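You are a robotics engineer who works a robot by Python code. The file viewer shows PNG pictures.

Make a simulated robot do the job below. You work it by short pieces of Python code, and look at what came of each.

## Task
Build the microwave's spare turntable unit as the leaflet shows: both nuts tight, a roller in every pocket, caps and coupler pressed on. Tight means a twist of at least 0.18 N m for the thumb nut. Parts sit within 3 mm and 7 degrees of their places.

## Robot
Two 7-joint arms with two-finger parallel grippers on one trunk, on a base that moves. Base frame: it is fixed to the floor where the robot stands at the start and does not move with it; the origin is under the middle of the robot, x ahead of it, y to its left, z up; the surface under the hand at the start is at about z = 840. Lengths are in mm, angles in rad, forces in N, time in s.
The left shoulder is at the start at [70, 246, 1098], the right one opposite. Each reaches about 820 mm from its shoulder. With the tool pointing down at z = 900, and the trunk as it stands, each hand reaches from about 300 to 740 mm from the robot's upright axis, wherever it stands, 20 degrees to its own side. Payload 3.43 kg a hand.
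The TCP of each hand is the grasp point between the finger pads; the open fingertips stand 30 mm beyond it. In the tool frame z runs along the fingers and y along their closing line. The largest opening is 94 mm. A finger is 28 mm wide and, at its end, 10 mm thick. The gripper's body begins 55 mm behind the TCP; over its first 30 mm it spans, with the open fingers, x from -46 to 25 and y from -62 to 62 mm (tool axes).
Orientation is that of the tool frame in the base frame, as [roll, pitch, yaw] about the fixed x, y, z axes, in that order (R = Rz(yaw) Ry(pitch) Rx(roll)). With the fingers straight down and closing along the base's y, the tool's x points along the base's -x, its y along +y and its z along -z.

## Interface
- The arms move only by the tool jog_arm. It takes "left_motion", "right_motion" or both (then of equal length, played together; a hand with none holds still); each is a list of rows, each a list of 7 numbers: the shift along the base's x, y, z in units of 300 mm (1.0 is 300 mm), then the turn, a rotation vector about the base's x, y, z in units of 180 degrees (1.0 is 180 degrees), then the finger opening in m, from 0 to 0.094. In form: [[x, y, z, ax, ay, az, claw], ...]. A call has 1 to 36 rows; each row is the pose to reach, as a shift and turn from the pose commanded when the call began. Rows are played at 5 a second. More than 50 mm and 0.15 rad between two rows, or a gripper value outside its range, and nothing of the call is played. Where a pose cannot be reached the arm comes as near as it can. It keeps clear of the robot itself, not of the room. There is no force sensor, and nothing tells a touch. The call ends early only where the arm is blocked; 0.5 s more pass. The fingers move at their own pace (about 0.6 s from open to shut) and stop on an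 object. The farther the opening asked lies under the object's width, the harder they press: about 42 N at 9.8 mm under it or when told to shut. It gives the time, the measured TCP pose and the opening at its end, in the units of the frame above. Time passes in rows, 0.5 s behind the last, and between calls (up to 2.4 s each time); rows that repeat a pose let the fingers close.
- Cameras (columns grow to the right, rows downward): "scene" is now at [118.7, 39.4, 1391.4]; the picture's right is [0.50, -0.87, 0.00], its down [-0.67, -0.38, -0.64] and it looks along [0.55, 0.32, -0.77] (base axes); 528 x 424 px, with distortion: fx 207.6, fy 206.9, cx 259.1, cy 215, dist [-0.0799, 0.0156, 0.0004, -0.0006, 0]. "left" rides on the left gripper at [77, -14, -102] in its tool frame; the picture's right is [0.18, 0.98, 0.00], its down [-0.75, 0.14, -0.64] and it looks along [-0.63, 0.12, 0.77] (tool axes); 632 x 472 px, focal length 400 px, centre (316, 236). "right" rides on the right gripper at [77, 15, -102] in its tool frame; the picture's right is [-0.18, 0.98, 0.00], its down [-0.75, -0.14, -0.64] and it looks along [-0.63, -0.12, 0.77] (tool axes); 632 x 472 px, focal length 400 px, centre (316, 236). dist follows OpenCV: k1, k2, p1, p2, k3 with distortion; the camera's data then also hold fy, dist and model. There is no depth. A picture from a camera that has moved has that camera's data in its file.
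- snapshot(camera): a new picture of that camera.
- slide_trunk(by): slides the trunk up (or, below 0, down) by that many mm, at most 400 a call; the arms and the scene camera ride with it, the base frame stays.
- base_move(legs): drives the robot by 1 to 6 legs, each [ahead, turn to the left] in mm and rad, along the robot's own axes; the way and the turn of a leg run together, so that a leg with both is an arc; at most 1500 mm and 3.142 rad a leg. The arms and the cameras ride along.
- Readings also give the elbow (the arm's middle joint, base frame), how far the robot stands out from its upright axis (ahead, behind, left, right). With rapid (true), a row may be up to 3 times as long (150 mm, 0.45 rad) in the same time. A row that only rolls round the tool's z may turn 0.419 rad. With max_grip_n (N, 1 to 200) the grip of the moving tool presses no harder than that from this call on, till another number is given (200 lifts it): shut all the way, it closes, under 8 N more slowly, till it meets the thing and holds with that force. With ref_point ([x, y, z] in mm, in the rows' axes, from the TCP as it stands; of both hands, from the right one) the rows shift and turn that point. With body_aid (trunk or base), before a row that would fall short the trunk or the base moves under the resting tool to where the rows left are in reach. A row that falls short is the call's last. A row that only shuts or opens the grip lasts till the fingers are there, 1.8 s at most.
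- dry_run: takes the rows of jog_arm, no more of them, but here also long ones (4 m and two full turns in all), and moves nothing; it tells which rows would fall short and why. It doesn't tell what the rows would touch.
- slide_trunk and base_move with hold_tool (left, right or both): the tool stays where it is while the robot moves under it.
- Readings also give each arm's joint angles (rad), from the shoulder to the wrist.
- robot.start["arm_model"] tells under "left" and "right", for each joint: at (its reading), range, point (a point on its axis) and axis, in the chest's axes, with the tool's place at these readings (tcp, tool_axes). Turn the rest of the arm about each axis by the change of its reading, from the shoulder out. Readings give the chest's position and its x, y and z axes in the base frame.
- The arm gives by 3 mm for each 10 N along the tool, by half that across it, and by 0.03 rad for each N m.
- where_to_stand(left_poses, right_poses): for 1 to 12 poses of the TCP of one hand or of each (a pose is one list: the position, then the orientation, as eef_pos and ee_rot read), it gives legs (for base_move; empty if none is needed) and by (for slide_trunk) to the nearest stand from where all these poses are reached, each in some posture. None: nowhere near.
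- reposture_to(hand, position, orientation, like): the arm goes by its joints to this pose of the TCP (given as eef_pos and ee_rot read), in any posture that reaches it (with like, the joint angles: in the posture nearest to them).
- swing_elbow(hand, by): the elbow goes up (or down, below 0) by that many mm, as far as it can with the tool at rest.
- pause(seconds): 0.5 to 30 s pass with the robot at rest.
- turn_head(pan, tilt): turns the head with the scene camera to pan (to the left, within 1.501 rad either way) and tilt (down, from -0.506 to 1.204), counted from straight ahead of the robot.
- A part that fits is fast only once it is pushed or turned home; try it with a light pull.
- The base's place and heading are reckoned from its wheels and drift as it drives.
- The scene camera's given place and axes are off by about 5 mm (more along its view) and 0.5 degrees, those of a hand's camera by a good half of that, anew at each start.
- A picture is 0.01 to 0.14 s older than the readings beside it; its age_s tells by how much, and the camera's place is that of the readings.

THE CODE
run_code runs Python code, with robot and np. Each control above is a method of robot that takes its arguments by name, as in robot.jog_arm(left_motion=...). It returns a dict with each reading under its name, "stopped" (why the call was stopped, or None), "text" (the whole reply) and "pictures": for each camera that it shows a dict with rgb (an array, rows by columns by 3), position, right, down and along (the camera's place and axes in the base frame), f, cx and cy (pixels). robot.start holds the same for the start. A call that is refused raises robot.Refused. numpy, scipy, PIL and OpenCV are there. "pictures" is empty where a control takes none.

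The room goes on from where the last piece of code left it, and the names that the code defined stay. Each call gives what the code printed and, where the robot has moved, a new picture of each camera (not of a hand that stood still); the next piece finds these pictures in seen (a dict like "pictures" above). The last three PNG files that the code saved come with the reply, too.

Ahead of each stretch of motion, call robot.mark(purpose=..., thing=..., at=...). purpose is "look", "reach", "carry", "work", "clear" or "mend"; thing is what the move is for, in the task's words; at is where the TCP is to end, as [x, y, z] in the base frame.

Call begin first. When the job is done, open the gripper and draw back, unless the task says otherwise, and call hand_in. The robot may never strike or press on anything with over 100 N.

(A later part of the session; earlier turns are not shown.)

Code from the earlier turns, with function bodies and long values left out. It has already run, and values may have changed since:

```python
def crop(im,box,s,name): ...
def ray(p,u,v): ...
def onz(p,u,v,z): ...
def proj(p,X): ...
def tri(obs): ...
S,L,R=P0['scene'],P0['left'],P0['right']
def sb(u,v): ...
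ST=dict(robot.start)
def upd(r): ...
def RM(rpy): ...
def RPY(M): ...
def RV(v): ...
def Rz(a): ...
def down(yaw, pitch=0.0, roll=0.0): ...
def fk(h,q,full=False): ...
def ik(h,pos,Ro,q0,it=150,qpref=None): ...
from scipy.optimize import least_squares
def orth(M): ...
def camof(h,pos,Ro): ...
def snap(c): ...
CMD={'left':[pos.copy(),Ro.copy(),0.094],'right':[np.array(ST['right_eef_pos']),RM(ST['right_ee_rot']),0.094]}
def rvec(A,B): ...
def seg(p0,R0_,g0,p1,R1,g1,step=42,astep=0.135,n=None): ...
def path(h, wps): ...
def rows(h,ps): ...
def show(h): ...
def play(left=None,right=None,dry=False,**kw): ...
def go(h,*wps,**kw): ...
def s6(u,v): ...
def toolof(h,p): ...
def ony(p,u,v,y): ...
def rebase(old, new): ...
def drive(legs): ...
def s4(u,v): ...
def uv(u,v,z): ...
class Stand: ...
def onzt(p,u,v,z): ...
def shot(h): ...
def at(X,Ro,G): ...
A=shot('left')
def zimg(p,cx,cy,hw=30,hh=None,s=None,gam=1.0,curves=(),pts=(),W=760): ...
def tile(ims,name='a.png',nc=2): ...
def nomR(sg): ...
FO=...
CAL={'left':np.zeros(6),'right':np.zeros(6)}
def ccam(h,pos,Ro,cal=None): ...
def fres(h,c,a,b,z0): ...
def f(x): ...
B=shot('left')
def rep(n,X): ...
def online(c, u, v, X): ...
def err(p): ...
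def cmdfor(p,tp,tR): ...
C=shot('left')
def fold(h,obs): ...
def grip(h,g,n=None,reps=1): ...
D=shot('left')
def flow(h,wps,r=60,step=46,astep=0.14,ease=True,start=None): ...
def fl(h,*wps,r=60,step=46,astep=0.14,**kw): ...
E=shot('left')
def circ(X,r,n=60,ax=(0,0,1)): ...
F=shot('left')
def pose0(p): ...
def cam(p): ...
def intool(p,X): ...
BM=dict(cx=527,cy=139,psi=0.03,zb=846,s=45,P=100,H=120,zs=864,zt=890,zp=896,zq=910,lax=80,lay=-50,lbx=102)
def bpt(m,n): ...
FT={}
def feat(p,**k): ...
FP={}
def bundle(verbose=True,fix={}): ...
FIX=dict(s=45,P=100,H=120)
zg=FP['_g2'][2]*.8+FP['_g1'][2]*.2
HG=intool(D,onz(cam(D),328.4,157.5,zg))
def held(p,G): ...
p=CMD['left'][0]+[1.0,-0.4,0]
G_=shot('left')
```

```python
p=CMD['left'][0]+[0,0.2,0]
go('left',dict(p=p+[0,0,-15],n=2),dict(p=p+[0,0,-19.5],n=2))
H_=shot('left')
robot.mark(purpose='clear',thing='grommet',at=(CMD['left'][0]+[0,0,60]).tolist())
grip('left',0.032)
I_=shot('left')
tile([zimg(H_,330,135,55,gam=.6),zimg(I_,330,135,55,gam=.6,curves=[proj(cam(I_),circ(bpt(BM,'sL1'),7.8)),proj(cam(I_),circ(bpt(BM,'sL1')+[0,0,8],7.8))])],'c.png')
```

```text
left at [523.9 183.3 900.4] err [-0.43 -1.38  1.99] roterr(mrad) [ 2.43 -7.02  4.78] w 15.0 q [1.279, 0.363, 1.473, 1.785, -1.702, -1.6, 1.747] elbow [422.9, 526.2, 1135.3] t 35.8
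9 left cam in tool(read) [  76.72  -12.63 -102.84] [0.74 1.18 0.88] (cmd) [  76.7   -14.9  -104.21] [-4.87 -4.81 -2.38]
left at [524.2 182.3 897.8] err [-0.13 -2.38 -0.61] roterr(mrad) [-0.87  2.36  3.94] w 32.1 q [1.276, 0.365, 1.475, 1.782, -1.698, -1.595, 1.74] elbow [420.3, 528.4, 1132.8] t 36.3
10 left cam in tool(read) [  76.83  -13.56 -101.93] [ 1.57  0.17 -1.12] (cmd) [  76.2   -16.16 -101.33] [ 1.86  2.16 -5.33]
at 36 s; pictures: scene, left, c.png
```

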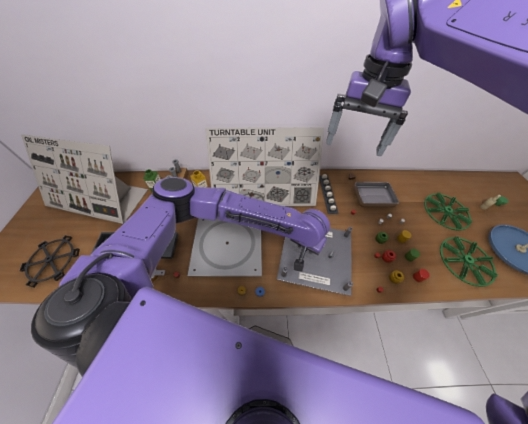

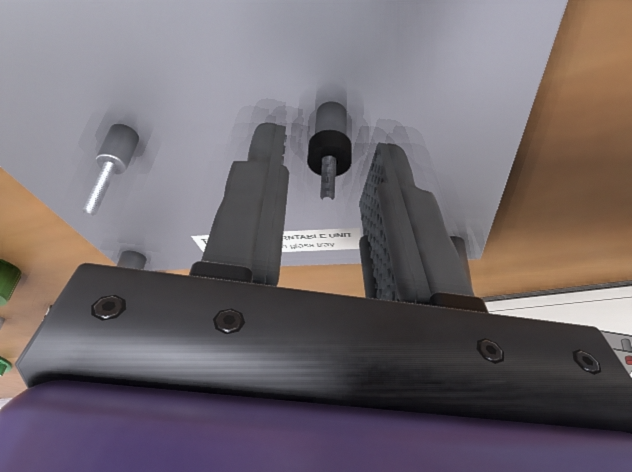

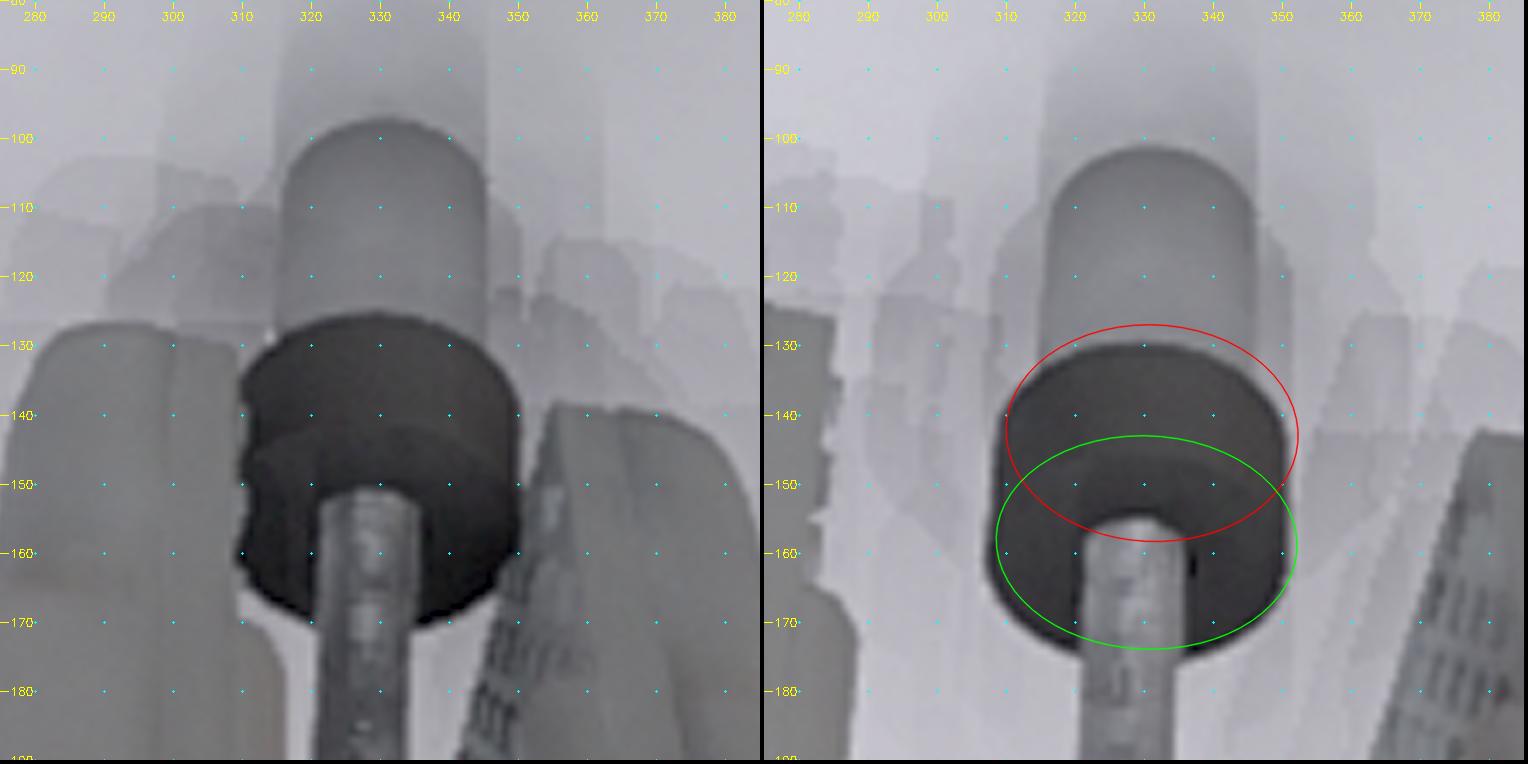

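```python
RG2=down(0.25,0.35);g2=np.array([595.8,840.6,840.]);dG=Rz(.25)[:,0]
tpG2=at(g2+[0,0,3.0],RG2,[9,0,30])
robot.mark(purpose='reach',thing='grommet',at=tpG2.tolist())
p0=CMD['left'][0]
fl('left',dict(p=p0+[-5,0,95],r=40),dict(p=[530,560,1035],R=down(0.1,0.33),r=100),dict(p=tpG2-dG*40+[0,-6,165],R=RG2,r=45),dict(p=tpG2-dG*8+[0,0,32]))
J=shot('left');c=cam(J);u,v=proj(c,g2+[0,0,7.3]);print(u,v)
tile([zimg(J,u,v,35,gam=.6,pts=[(u,v)])],'c.png')
```

```text
left at [585.9 838.4 907. ] err [-0.37  0.23  0.73] roterr(mrad) [ 2.86 -1.33  3.48] w 32.1 q [1.461, 1.499, 1.306, 1.326, -1.276, -1.0, 0.421] elbow [213.9, 751.9, 1200.3] t 41.0
11 left cam in tool(read) [  77.69  -13.32 -101.23] [-0.43 -0.28  0.51] (cmd) [  77.9   -13.55 -101.82] [-3.92 -2.28 -1.92]
327.7703573626804 108.80972079339189
at 41 s; pictures: scene, left, c.png
```

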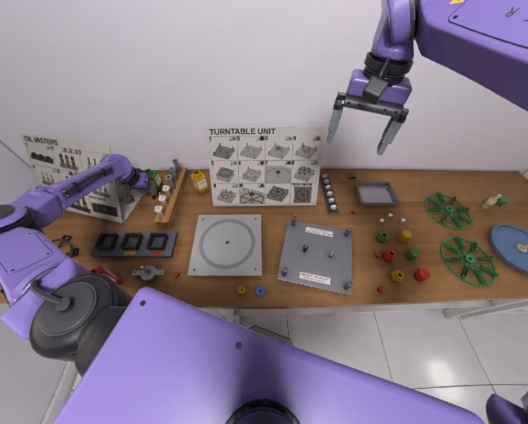

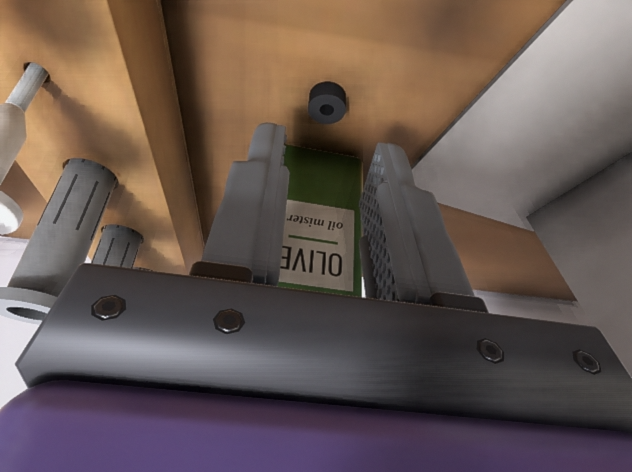

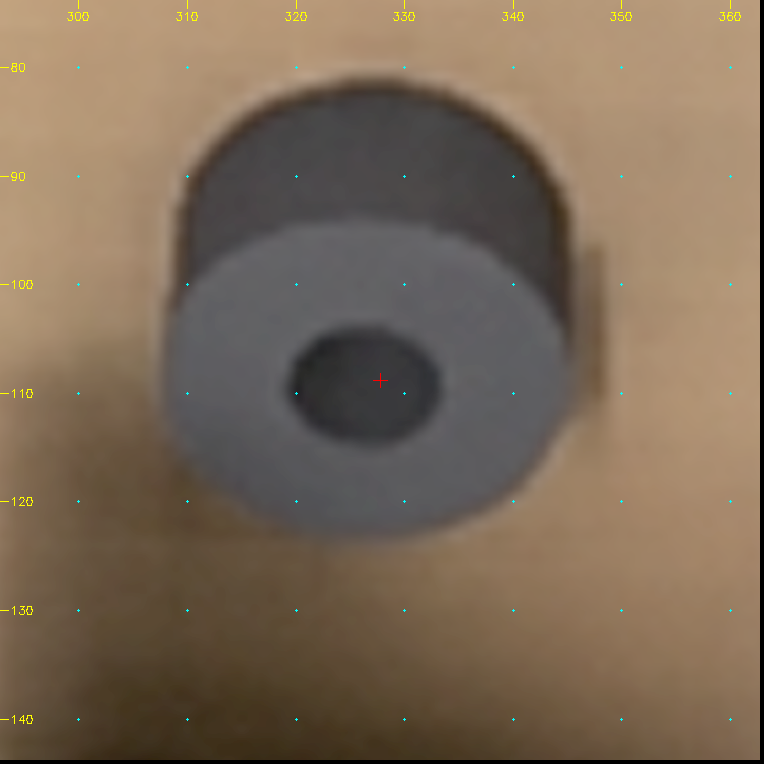

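```python
feat(J,_g2=(326.3,109.3))
tp=tpG2+[0.2,-0.5,-0.2]
go('left',dict(p=tp+[0,0,9],n=2),dict(p=tp,n=2),dict(g=0.0,gnow=1,n=4),max_grip_n=20)
K=shot('left')
tile([zimg(K,327,150,50,gam=.6)],'c.png')
```

```text
left at [594.2 839.6 873.8] err [-0.02 -0.05 -0.27] roterr(mrad) [ 1.04 -1.8   4.8 ] w 14.0 q [1.412, 1.419, 1.258, 1.234, -1.241, -0.897, 0.361] elbow [234.2, 744.9, 1193.0] t 44.0
12 left cam in tool(read) [  76.72  -14.31 -103.19] [1.07 1.37 2.41] (cmd) [  76.99  -14.9  -102.76] [-1.1  -0.63 -1.9 ]
at 44 s; pictures: scene, left, c.png
```

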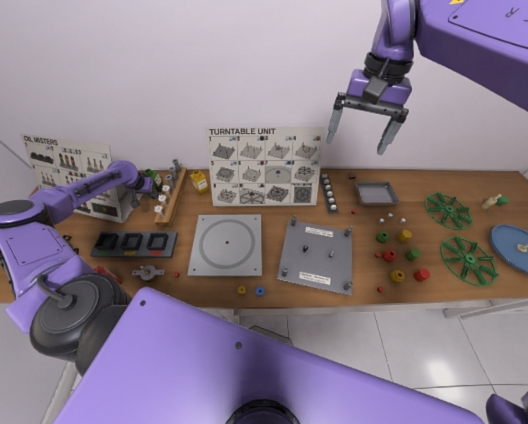

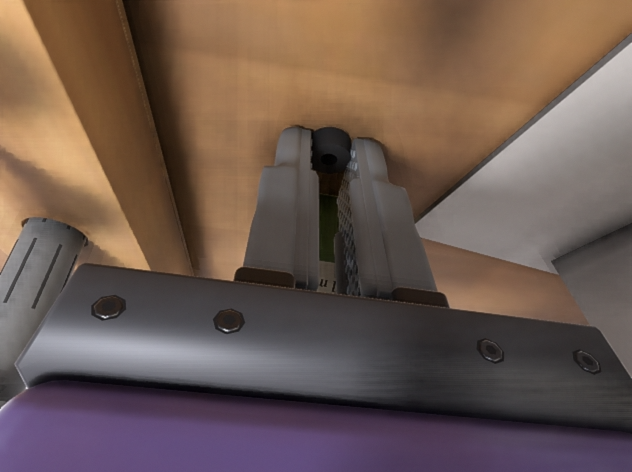

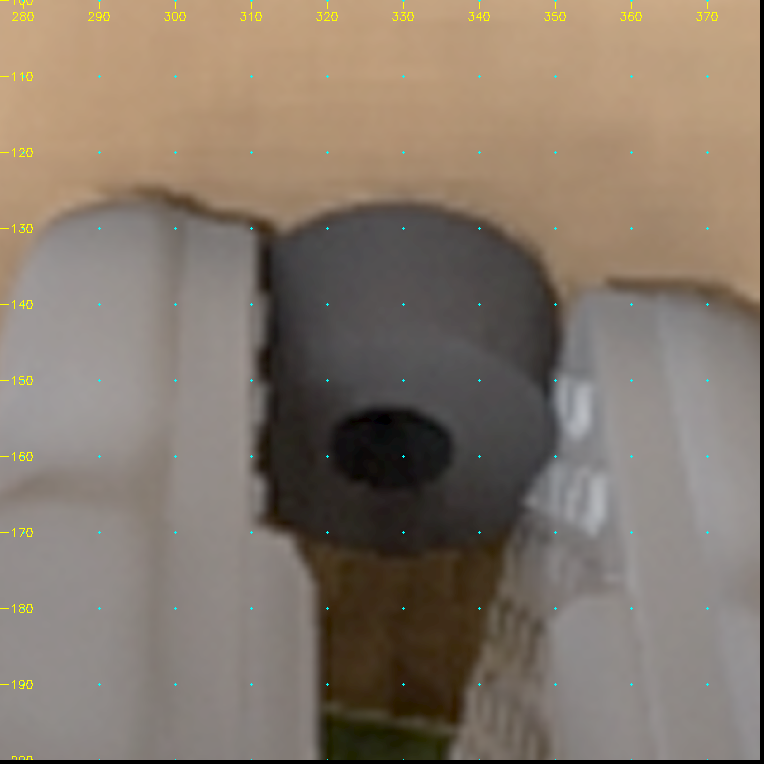

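```python
HG2=intool(K,onz(cam(K),328.5,159,847.3));print(HG2)
RS2=down(-0.35,0.35);sR=bpt(BM,'sR2')
tp=at(sR+[0,0,23],RS2,HG2)
robot.mark(purpose='carry',thing='grommet',at=(tp-[0,0,40]).tolist())
p0=CMD['left'][0]
fl('left',dict(p=p0+[0,0,25],r=12),dict(p=p0-dG*42+[0,-6,165],r=45),dict(p=[530,560,1035],R=down(0.1,0.35),r=100),dict(p=tp+[0,25,70],R=RS2,r=50),dict(p=tp))
M_=shot('left');c=cam(M_);u,v=proj(c,sR);print(u,v)
tile([zimg(M_,328,110,70,gam=.8,pts=[proj(c,sR),proj(c,bpt(BM,'sR1'))]),zimg(M_,*proj(c,bpt(BM,'sL2')-[0,0,15]),45,pts=[proj(c,bpt(BM,'sL2'))])],'c.png')
```

```text
[ 5.4   0.24 26.68]
left at [525.8  94.4 940.2] err [-0.03 -0.97  0.82] roterr(mrad) [-2.23 -4.51  3.2 ] w 14.0 q [1.442, 0.082, 1.426, 1.585, -1.588, -1.564, 1.766] elbow [436.7, 446.0, 1174.2] t 49.0
13 left cam in tool(read) [  76.8   -14.77 -100.56] [-0.32  2.35  1.38] (cmd) [  76.69  -15.99 -100.83] [-0.9  -2.65 -1.82]
332.6310245611462 113.68290914441835
at 49 s; pictures: scene, left, c.png
```

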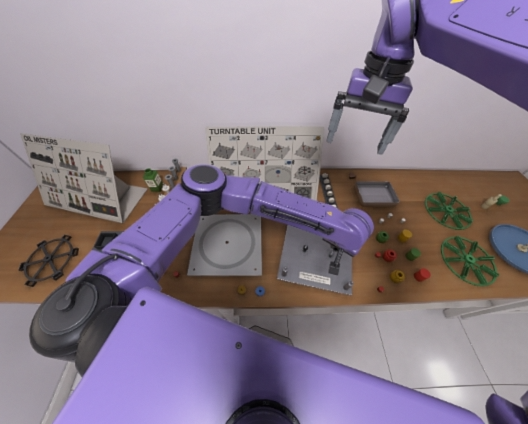

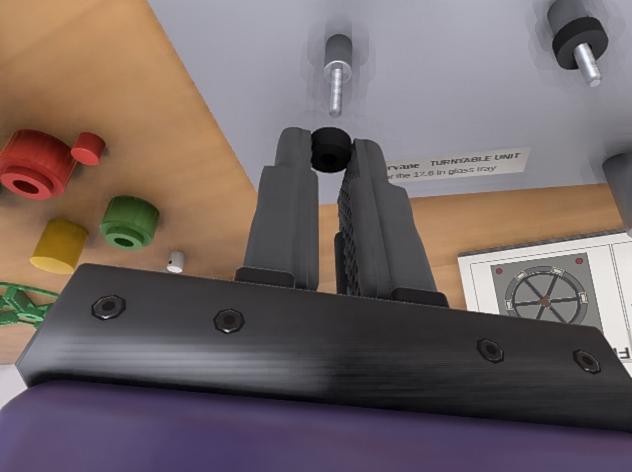

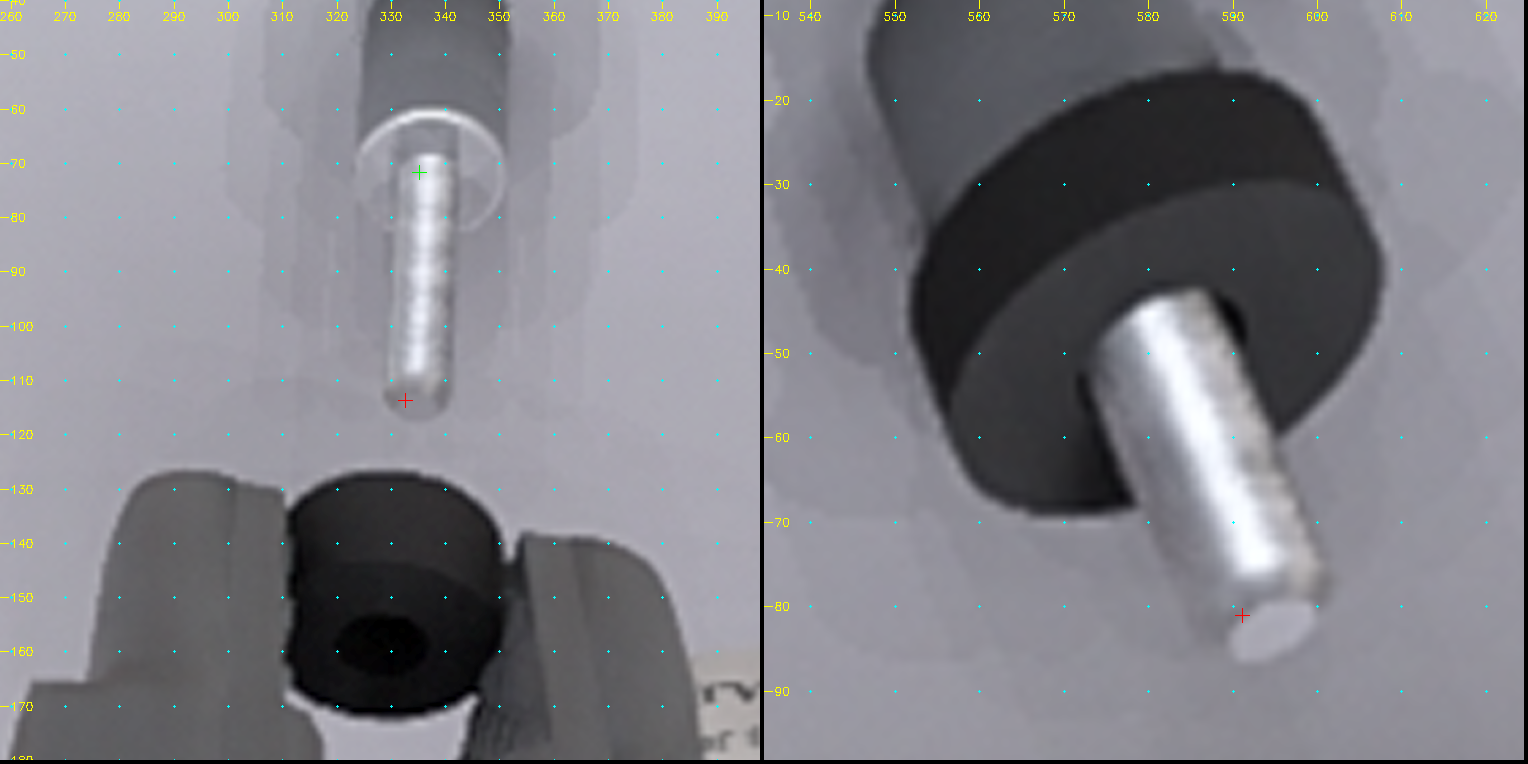

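```python
feat(M_,sR2=(334.8,114.2),sR1=(337.3,71.7),sL2=(594.5,82.9))
bundle(True,FIX)
HG2=intool(K,onz(cam(K),328.5,159,FP['_g2'][2]))
d=bpt(BM,'sR2')-held(M_,HG2);print(HG2,d)
p=CMD['left'][0]+[d[0]+.3,d[1],0]
go('left',dict(p=p+[0,0,-11],n=2),dict(p=p+[0,0,-22],n=3))
G2=shot('left')
tile([zimg(G2,330,135,55,gam=.6)],'c.png')
```

```text
cal {'left': array([-1.17, -2.92, -0.73,  1.1 , -1.86,  2.17]), 'right': array([ 0.,  0., -0., -0.,  0., -0.])} [13.66  0.75 30.04] cost 12.6
{'cx': '527.686+-0.54', 'cy': '139.405+-0.36', 'psi': '0.045+-0.00', 'zb': '846.512+-0.78', 's': '44.981+-0.05', 'P': '100.010+-0.05', 'H': '119.996+-0.05', 'zs': '864.611+-0.73', 'zt': '889.716+-0.70', 'zp': '892.593+-0.76', 'zq': '905.192+-0.78', 'lax': '79.781+-0.41', 'lay': '-50.805+-0.29', 'lbx': '102.660+-0.45'}
[ 0.03  0.24  0.02  0.54 -0.46 -0.37] {}
[ 0.02  0.18  0.2   1.03  0.29 -0.46] {}
[-0.32  5.2  -0.08  0.51  0.31 -1.98] {}
[ 0.08 -0.03  0.04 -0.13 -0.37 -0.04] {}
[-0.01 -0.24 -0.12 -0.34  0.26 -0.58] {}
[ 0.03  0.05  0.09  0.08 -0.16  0.12] {}
[-0.1   0.22 -0.01  0.25  0.11  0.05] {}
[-0.05 -0.48 -0.21 -1.89 -0.22  1.22] {}
_g1 [512.1  807.25 846.35] [3.36 1.35 3.98]
_g2 [596.58 840.59 846.88] [1.45 0.67 1.39]
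_h2 [547.89 732.39 880.74] [1.52 0.51 1.52]
_h3 [596.16 745.49 880.61] [1.84 0.47 1.47]
_lm [708.7  309.18 858.4 ] [4.42 1.76 2.89]
_lr [719.26 315.54 871.98] [4.39 1.78 2.61]
_plc [627.14 371.99 858.06] [1.32 0.85 1.47]
_plh [601.16 384.97 859.1 ] [1.2  0.86 1.42]
[ 5.11  0.31 27.23] [ -0.5    1.41 -22.19]
left at [526.2  96.3 924.3] err [ 0.57 -0.47  6.92] roterr(mrad) [ -4.25 -13.35   4.61] w 14.0 q [1.424, 0.082, 1.395, 1.58, -1.634, -1.522, 1.765] elbow [438.2, 445.9, 1166.5] t 50.3
14 left cam in tool(read) [  77.16  -14.83 -101.85] [ 1.24 -0.74  2.57] (cmd) [  75.49  -15.62 -106.99] [ -0.91 -14.74  -1.56]
at 50 s; pictures: scene, left, c.png
```

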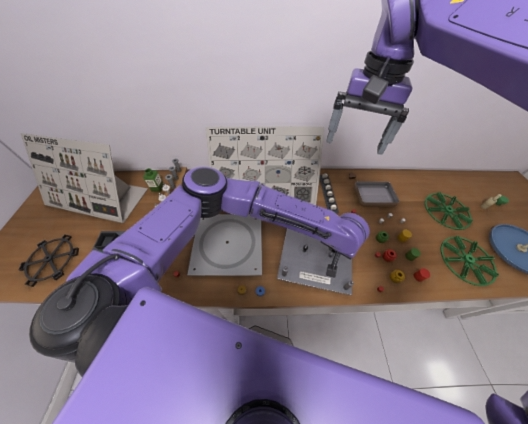

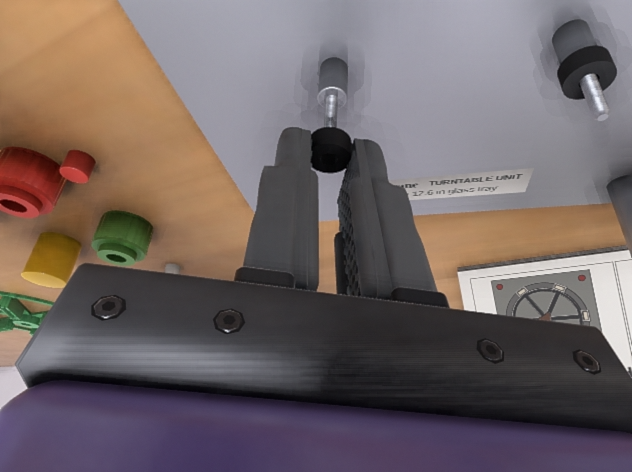

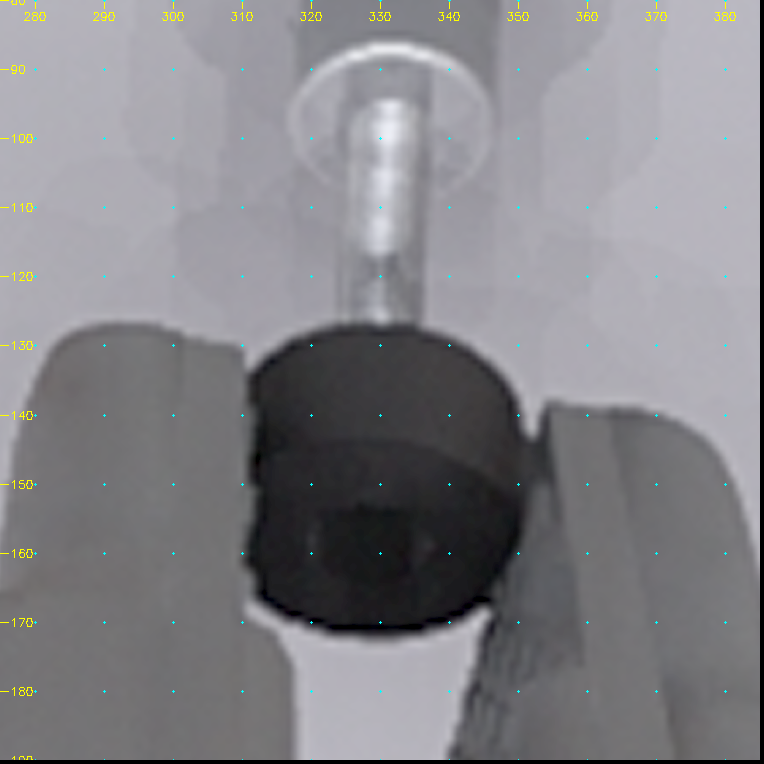

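```python
tile([zimg(G2,598,105,25,W=500),zimg(G2,332,80,30,W=500),zimg(G2,525,180,22,W=500),zimg(M_,520,160,22,W=500),zimg(G2,465,270,22,W=500),zimg(M_,465,260,22,W=500)],'c.png',3)
```

```text
at 50 s; pictures: c.png
```

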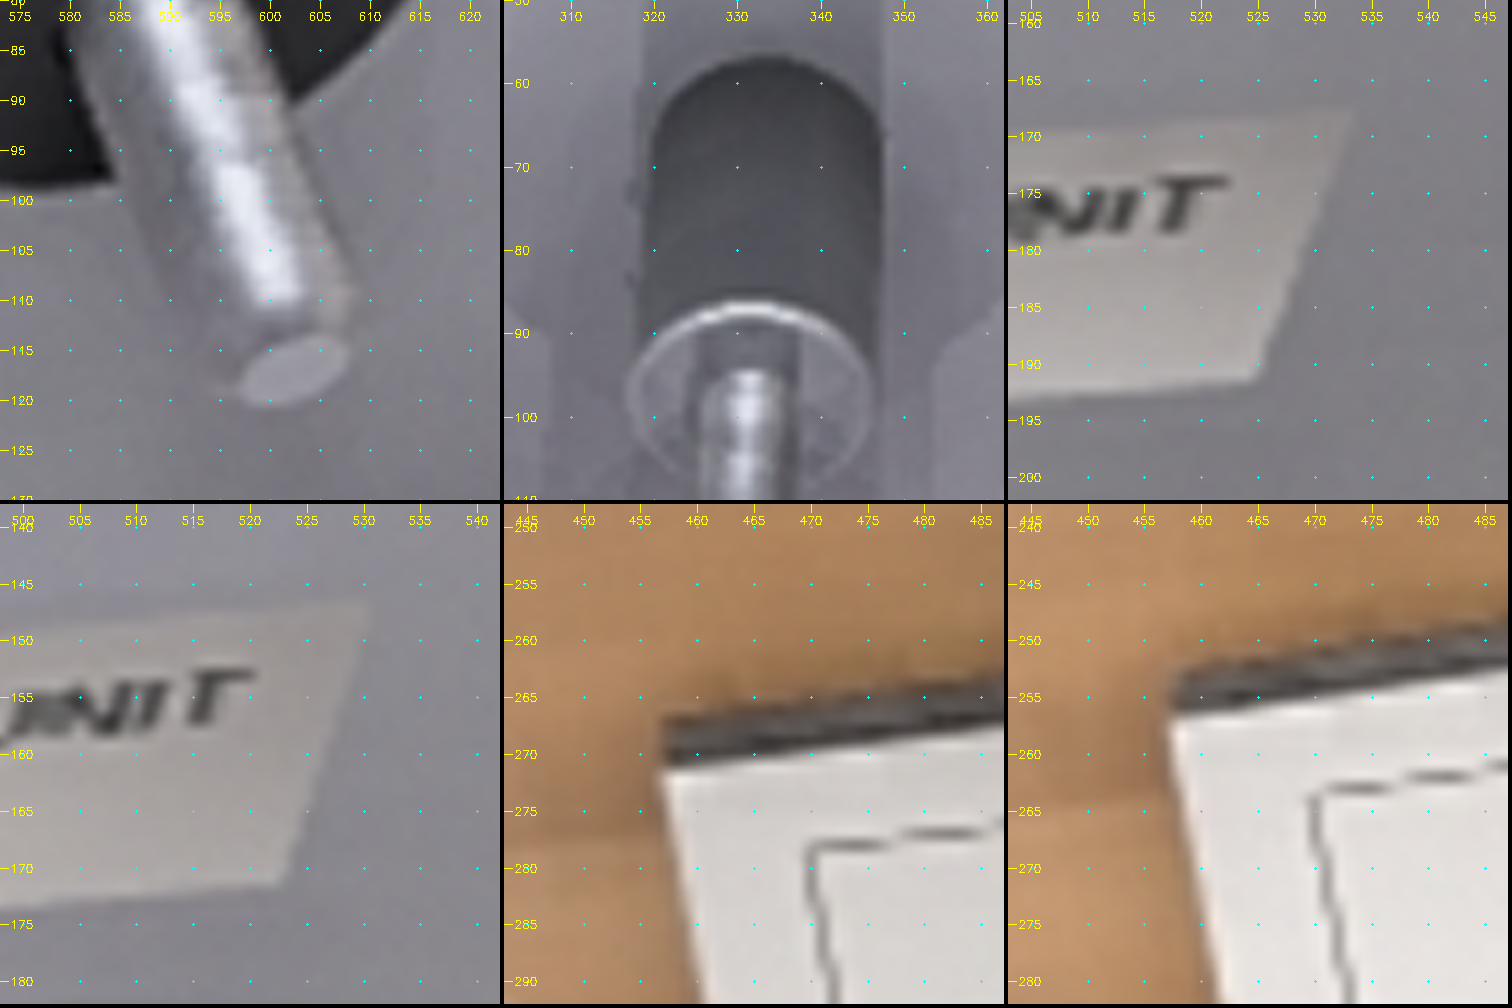

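```python
def loosen(p):
    # pose under load: start from the readings
    t,Rt=toolof(p['h'],p);p['cp0']=p['cp'];p['cp']=(t+p['rp'])/2;p['cR']=RV(rvec(Rt,p['rR'])/2)@p['rR'];p['loose']=2
loosen(G2)
_b=bpt
def bpt(m,n):
    if n in('labC','labD'): return np.array([m['cx'],m['cy'],0])+Rz(m['psi'])@np.array([m['lax' if n=='labC' else 'lbx'],-m['lay'],m['zb']])
    return _b(m,n)
feat(G2,sL2=(602.4,117),sR1=(331.4,97.7),labC=(533.6,167.5),labD=(525,191.3),_lf=(470,278.2),_lg=(457,271.4))
feat(M_,labC=(530.6,146.4),labD=(522.5,171.4),_lf=(470,263.6),_lg=(457.2,256.8))
bundle(True,FIX)
c=cam(G2);print('tip px',proj(c,bpt(BM,'sR2')))
for dz in(0,-1.3):
    top=onz(c,328.7,158.8,BM['zt']+8+dz);print(dz,top-bpt(BM,'sR2'),intool(G2,top))
print(G2['fit'][0]-G2['cp0'])
```

```text
cal {'left': array([-1.17, -3.1 , -0.75, -0.  , -1.83,  1.87]), 'right': array([ 0.,  0.,  0., -0., -0., -0.])} [13.66  0.76 30.02] cost 16.2
{'cx': '527.689+-0.54', 'cy': '139.458+-0.34', 'psi': '0.045+-0.00', 'zb': '846.634+-0.76', 's': '44.982+-0.05', 'P': '100.007+-0.05', 'H': '119.997+-0.05', 'zs': '864.735+-0.72', 'zt': '889.872+-0.69', 'zp': '892.651+-0.75', 'zq': '905.317+-0.77', 'lax': '79.850+-0.36', 'lay': '-50.549+-0.22', 'lbx': '102.227+-0.41'}
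[ 0.07  0.2   0.07  0.37 -0.24 -0.58] {}
[ 0.1   0.19  0.26  0.84  0.72 -0.77] {}
[-0.21  4.99 -0.03  0.4   0.2  -2.34] {}
[ 0.09 -0.09  0.04 -0.31 -0.4  -0.16] {}
[ 0.   -0.24 -0.13 -0.37  0.26 -0.56] {}
[ 0.02  0.08  0.09  0.1  -0.16  0.13] {}
[-0.11  0.26 -0.    0.29  0.13  0.06] {}
[-0.06 -0.52 -0.11 -0.73 -0.96  1.91] {}
[-0.46  0.25 -0.91 -0.32 -0.47  0.49] {}
_g1 [512.13 807.28 846.32] [3.36 1.35 3.98]
_g2 [596.52 840.65 846.93] [1.45 0.67 1.39]
_h2 [547.87 732.41 880.73] [1.52 0.5  1.52]
_h3 [596.15 745.54 880.59] [1.84 0.47 1.47]
_lf [743.85 180.72 851.05] [16.3   3.38  7.64]
_lg [736.68 169.76 847.95] [15.78  2.82  7.71]
_lm [708.9  309.34 858.43] [4.43 1.75 2.88]
_lr [719.47 315.71 872.03] [4.4  1.77 2.61]
_plc [627.02 371.99 858.41] [1.31 0.84 1.46]
_plh [601.06 384.96 859.45] [1.19 0.86 1.41]
tip px [328.34 145.09]
0 [-1.62  0.78  8.  ] [ 6.48  0.04 24.87]
-1.3 [-0.11  0.49  6.7 ] [ 5.53  0.28 26.62]
[-0.23 -0.56  6.04]
at 50 s; pictures: none, as the robot has not moved
```

```python
robot.mark(purpose='mend',thing='grommet',at=(CMD['left'][0]+[1.2,-.7,0]).tolist())
p=CMD['left'][0].copy();dd=np.array([1.1,-0.9,0])
go('left',dict(p=p+[0,0,6.5]+dd*.5,n=1),dict(p=p+[0,0,6.5]+dd,n=1),dict(p=p+dd+[0,0,1],n=2))
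G3=shot('left')
tile([zimg(G3,330,135,55,gam=.6)],'c.png')
```

```text
left at [526.1  95.3 918.7] err [-0.63 -0.57  0.32] roterr(mrad) [-0.85 -3.95  1.61] w 14.0 q [1.4, 0.079, 1.401, 1.562, -1.644, -1.525, 1.752] elbow [436.2, 445.6, 1163.0] t 51.6
15 left cam in tool(read) [  76.17  -14.15 -100.97] [ 0.57  1.2  -2.26] (cmd) [  76.82  -15.12 -101.09] [-0.5  -2.8  -3.58]
at 52 s; pictures: scene, left, c.png
```

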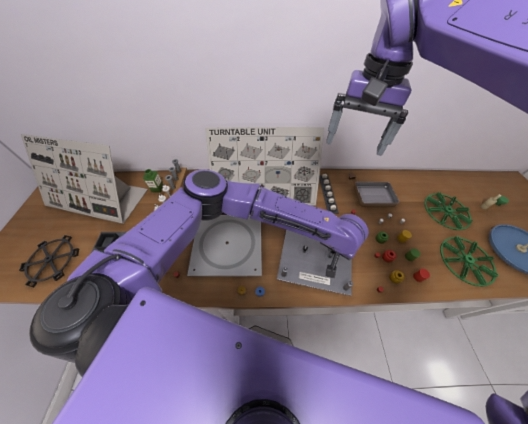

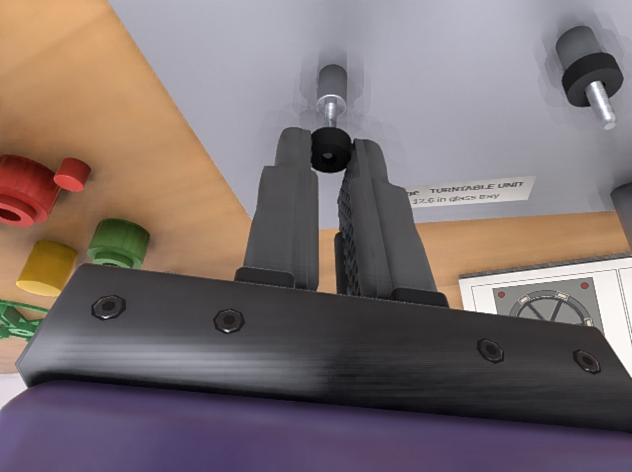

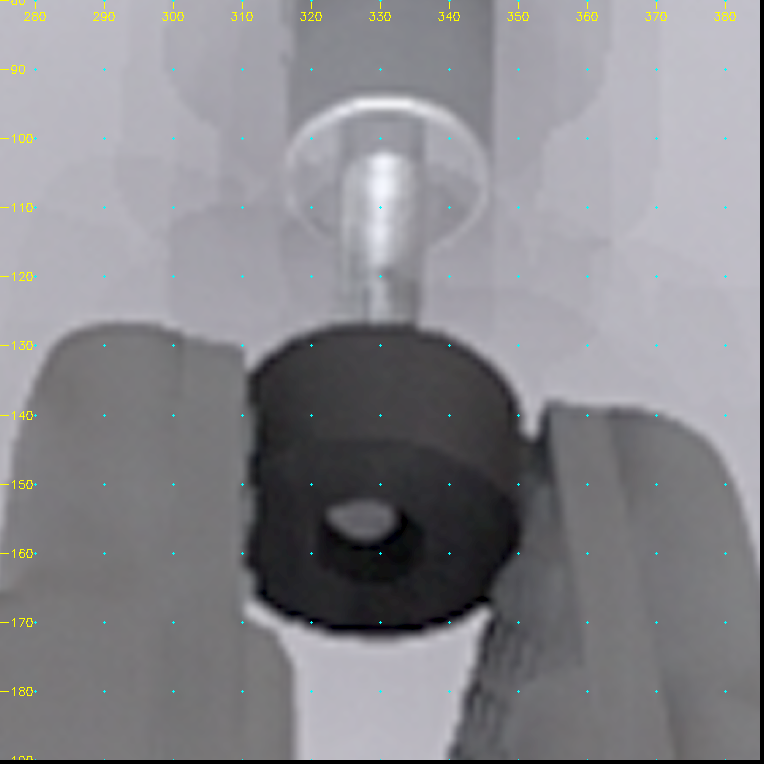

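```python
robot.mark(purpose='carry',thing='grommet',at=(CMD['left'][0]+[0,0,-19]).tolist())
p=CMD['left'][0]+[0.1,0.2,0]
go('left',dict(p=p+[0,0,-15],n=2),dict(p=p+[0,0,-19.3],n=2),dict(g=0.034,gnow=1,n=3))
I2=shot('left')
mot=np.array([297,660,866.]);RMo=down(-1.23,0)
robot.mark(purpose='reach',thing='motor',at=(mot+[0,0,15]).tolist())
p0=CMD['left'][0]
ps=flow('left',[dict(p=p0+[-3,0,85],r=40),dict(p=[370,430,1010],R=down(-0.9,0.1),g=.07,r=100),dict(p=mot+[-4,12,110],R=RMo,g=0.078)])
play(left=ps,dry=True)
tile([zimg(I2,330,145,55,gam=.6)],'c.png')
```

```text
left at [525.8  94.5 898.9] err [-1.03 -1.57 -0.18] roterr(mrad) [-0.84 -3.95  3.61] w 34.2 q [1.375, 0.068, 1.372, 1.534, -1.684, -1.482, 1.742] elbow [435.5, 440.2, 1154.4] t 53.3
16 left cam in tool(read) [  75.37  -13.2  -101.53] [-0.54  1.12 -1.08] (cmd) [  76.2   -15.45 -101.19] [-2.31 -2.88 -4.28]
17 rows; left hand would fall short: row 9, 10, 11, 12, 13, 14, 15, 16, 17 (row 9: joint 4 at its end (1 is at the shoulder); short by 19.0 mm and 0.035 rad; another posture of the arm reaches the last pose; with body_aid the robot looks for a place from which the rows are in reach)
at 53 s; pictures: scene, left, c.png
```

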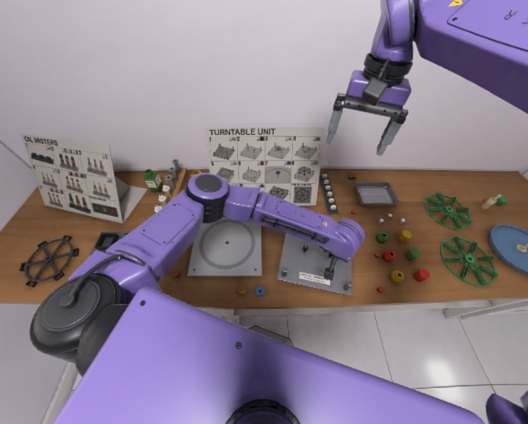

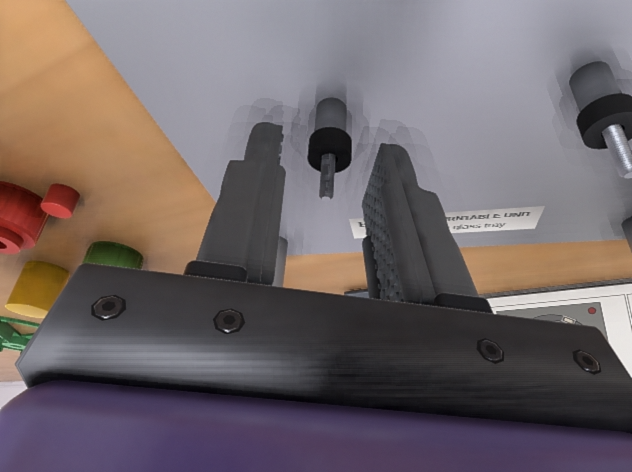

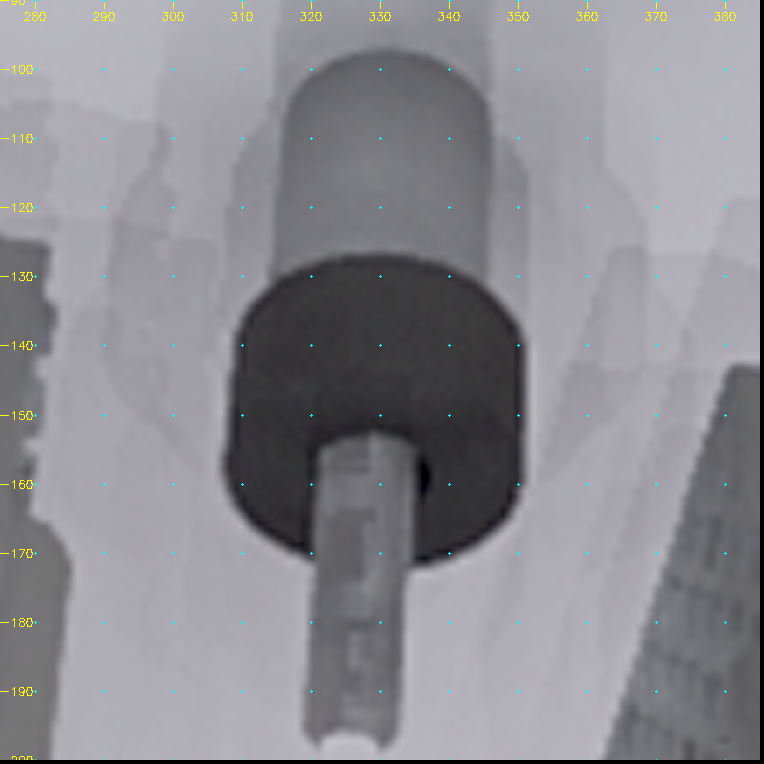

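```python
robot.mark(purpose='clear',thing='grommet',at=(CMD['left'][0]+[0,0,40]).tolist())
def slide(by):
    r=upd(robot.slide_trunk(by=by));print(r['stopped'],ST['chest position'],ST['trunk travel left (down, up)'])
    for h in CMD: CMD[h][0]=CMD[h][0]+[0,0,by];show(h)
slide(40)
p0=CMD['left'][0]
Rh=down(-1.23,0,0.0);Rh=RV(np.array([-0.78,0.62,0])*0.1)@Rh
print(Rh[:,2])
ps=flow('left',[dict(p=p0+[-3,0,45],r=25),dict(p=[430,540,1000],R=down(-1.0,0.05),g=.07,r=120),dict(p=mot+[3,6,100],R=Rh,g=0.078)])
play(left=ps,dry=True)
```

```text
None [66.5, 226.4, 1253.7] [-835.0, 5.0]
left at [526.3  95.1 939.3] err [-0.53 -0.97  0.22] roterr(mrad) [-0.84 -3.95  3.61] w 34.2 q [1.37, 0.072, 1.382, 1.539, -1.684, -1.494, 1.744] elbow [433.9, 444.3, 1188.8] t 54.6
right at [ 588.8  156.3 1314.7] err [-0.29 -0.25 -1.9 ] roterr(mrad) [ 0. -0. -6.] w 93.9 q [2.393, 0.15, 1.038, 1.138, 1.772, 2.021, -3.018] elbow [326.6, -51.5, 1454.5] t 54.6
[-0.06 -0.08 -1.  ]
16 rows; every row is in reach
at 55 s; pictures: scene, right, left
```

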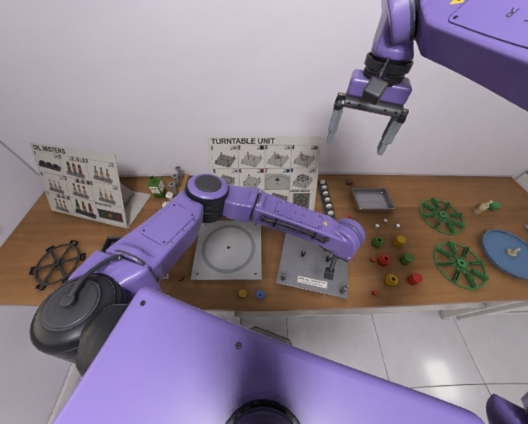

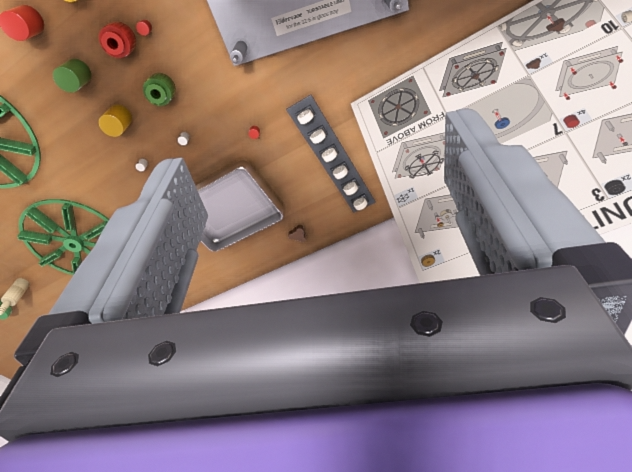

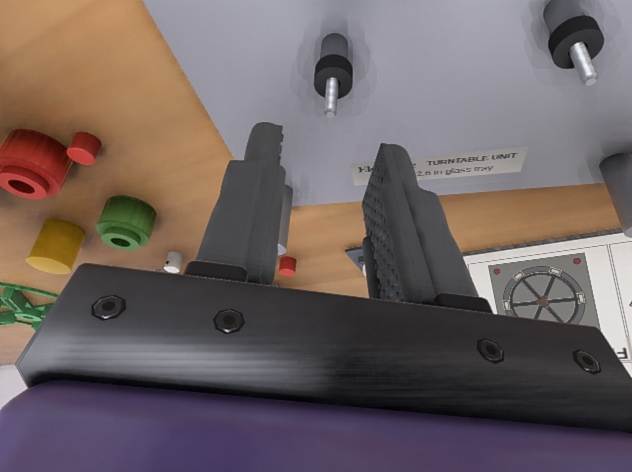

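```python
robot.mark(purpose='reach',thing='motor',at=(mot+[0,0,15]).tolist())
play(left=ps)
N=shot('left');c=cam(N);u,v=proj(c,mot);print(u,v)
tile([zimg(N,u,v+10,110,W=1100,gam=.8)],'c.png')
```

```text
left at [298.9 665.  966.7] err [-1.1 -1.   0.7] roterr(mrad) [-0.19 -3.24  2.34] w 78.1 q [1.417, 2.288, 1.307, 2.407, -1.25, -1.529, -0.609] elbow [-2.2, 714.1, 1269.6] t 58.4
17 left cam in tool(read) [  78.19  -12.2  -102.22] [ 1.39 -1.34  0.08] (cmd) [  77.7   -14.1  -102.61] [-1.72 -2.78 -1.98]
329.8197853437511 96.54827237786185
at 58 s; pictures: scene, left, c.png
```

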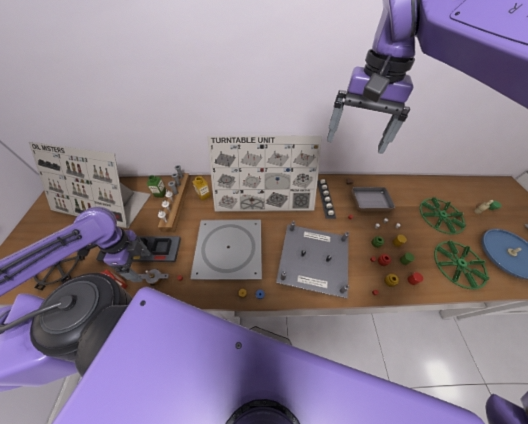

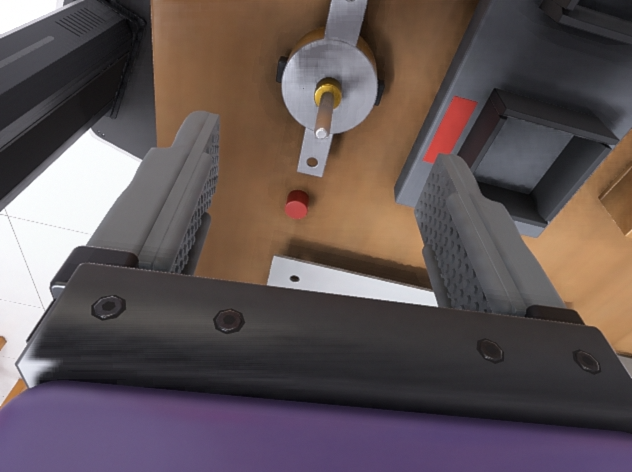

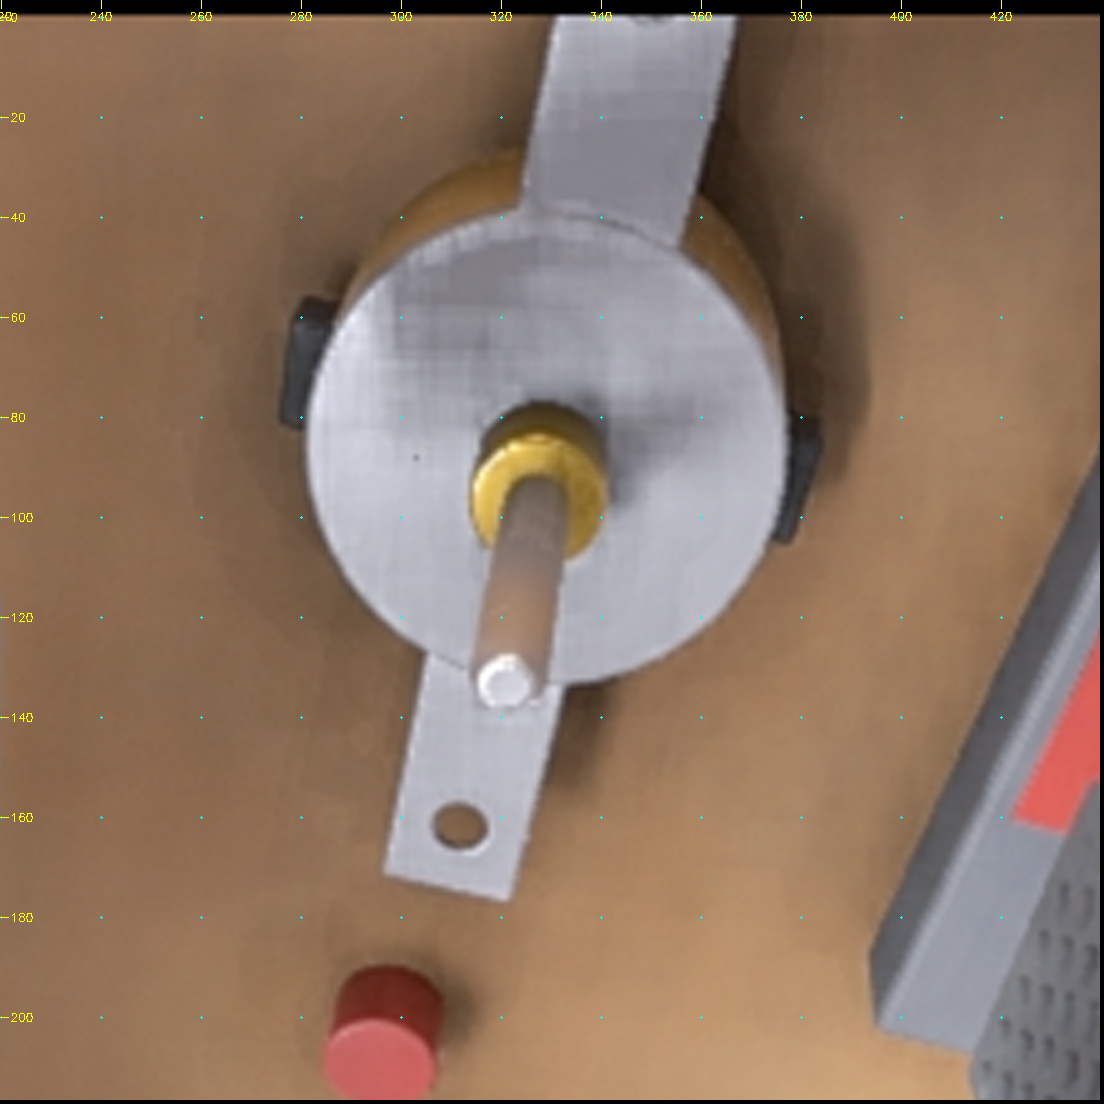

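```python
cN=cam(N)
for z in(860,863,866,869):
    a=onz(cN,329.3,87.5,z);b=onz(cN,311.7,161.8,z)
    print(z,a,b,np.linalg.norm(a-b),'disc',np.linalg.norm(onz(cN,281,85,z)-onz(cN,377.3,89,z)),'ear dir',np.arctan2(*(onz(cN,296.6,171.5,z)-onz(cN,331,0,z))[1::-1]),np.arctan2(*(onz(cN,322,176.5,z)-onz(cN,367.2,0,z))[1::-1]),'shaft',online(cN,320.8,133.3,a),'blocks',np.linalg.norm(onz(cN,276.7,72,z-6)-onz(cN,381,95,z-6)))
print('cap',onz(cN,295.8,209.5,851))
tile([zimg(N,350,265,90,45,W=1500,gam=.7)],'c.png')
```

```text
860 [295.24 661.6  860.  ] [309.65 617.65 860.  ] 46.243643483760984 disc 50.17795088286406 ear dir -1.2460331170802235 -1.246712070604065 shaft [294.96 661.48 909.7 ] blocks 56.761271704493424
863 [294.79 662.73 863.  ] [308.98 619.43 863.  ] 45.56912418494924 disc 49.4460449668174 ear dir -1.246033117080224 -1.2467120706040657 shaft [294.51 662.62 911.97] blocks 55.9568082551693
866 [294.34 663.86 866.  ] [308.32 621.2  866.  ] 44.8946048861375 disc 48.71413905077063 ear dir -1.246033117080224 -1.2467120706040653 shaft [294.06 663.75 914.25] blocks 55.152344805845196
869 [293.88 664.99 869.  ] [307.66 622.97 869.  ] 44.22008558732577 disc 47.98223313472391 ear dir -1.2460331170802241 -1.2467120706040653 shaft [293.61 664.89 916.53] blocks 54.34788135652107
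cap [321.24 573.08 851.  ]
at 58 s; pictures: c.png
```

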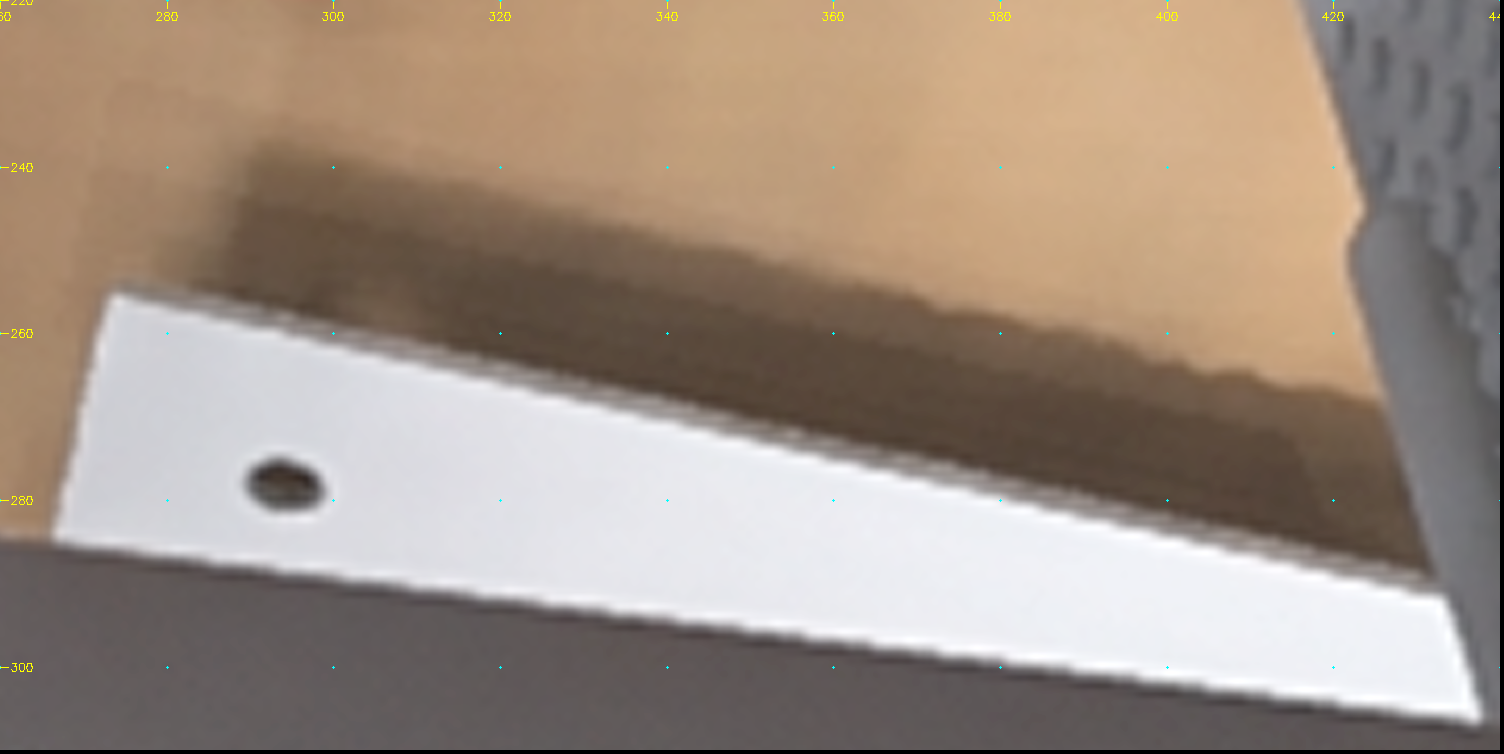

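```python
print('rack edge',onz(cN,396,201,848),onz(cN,478,0,848))
RMo=down(-1.246,0);tp=np.array([294.4,663.6,882.])
fl('left',dict(p=tp+[0,0,40],R=RMo,g=0.07,r=15),dict(p=tp),step=30)
O1=shot('left')
c=cam(O1);tile([zimg(O1,330,170,150,W=1100,gam=.8)],'c.png')
```

```text
rack edge [374.77 615.36 848.  ] [334.39 729.12 848.  ]
left at [294.1 663.1 882.8] err [-0.3 -0.5  0.8] roterr(mrad) [-4.    5.61  0.4 ] w 69.4 q [1.447, 2.178, 0.986, 2.335, -1.693, -1.227, -0.588] elbow [17.5, 724.9, 1252.6] t 59.8
18 left cam in tool(read) [  77.51  -13.3  -101.67] [-0.95  2.83  2.39] (cmd) [  77.33  -13.11 -102.4 ] [5.64 0.82 1.99]
at 60 s; pictures: scene, left, c.png
```

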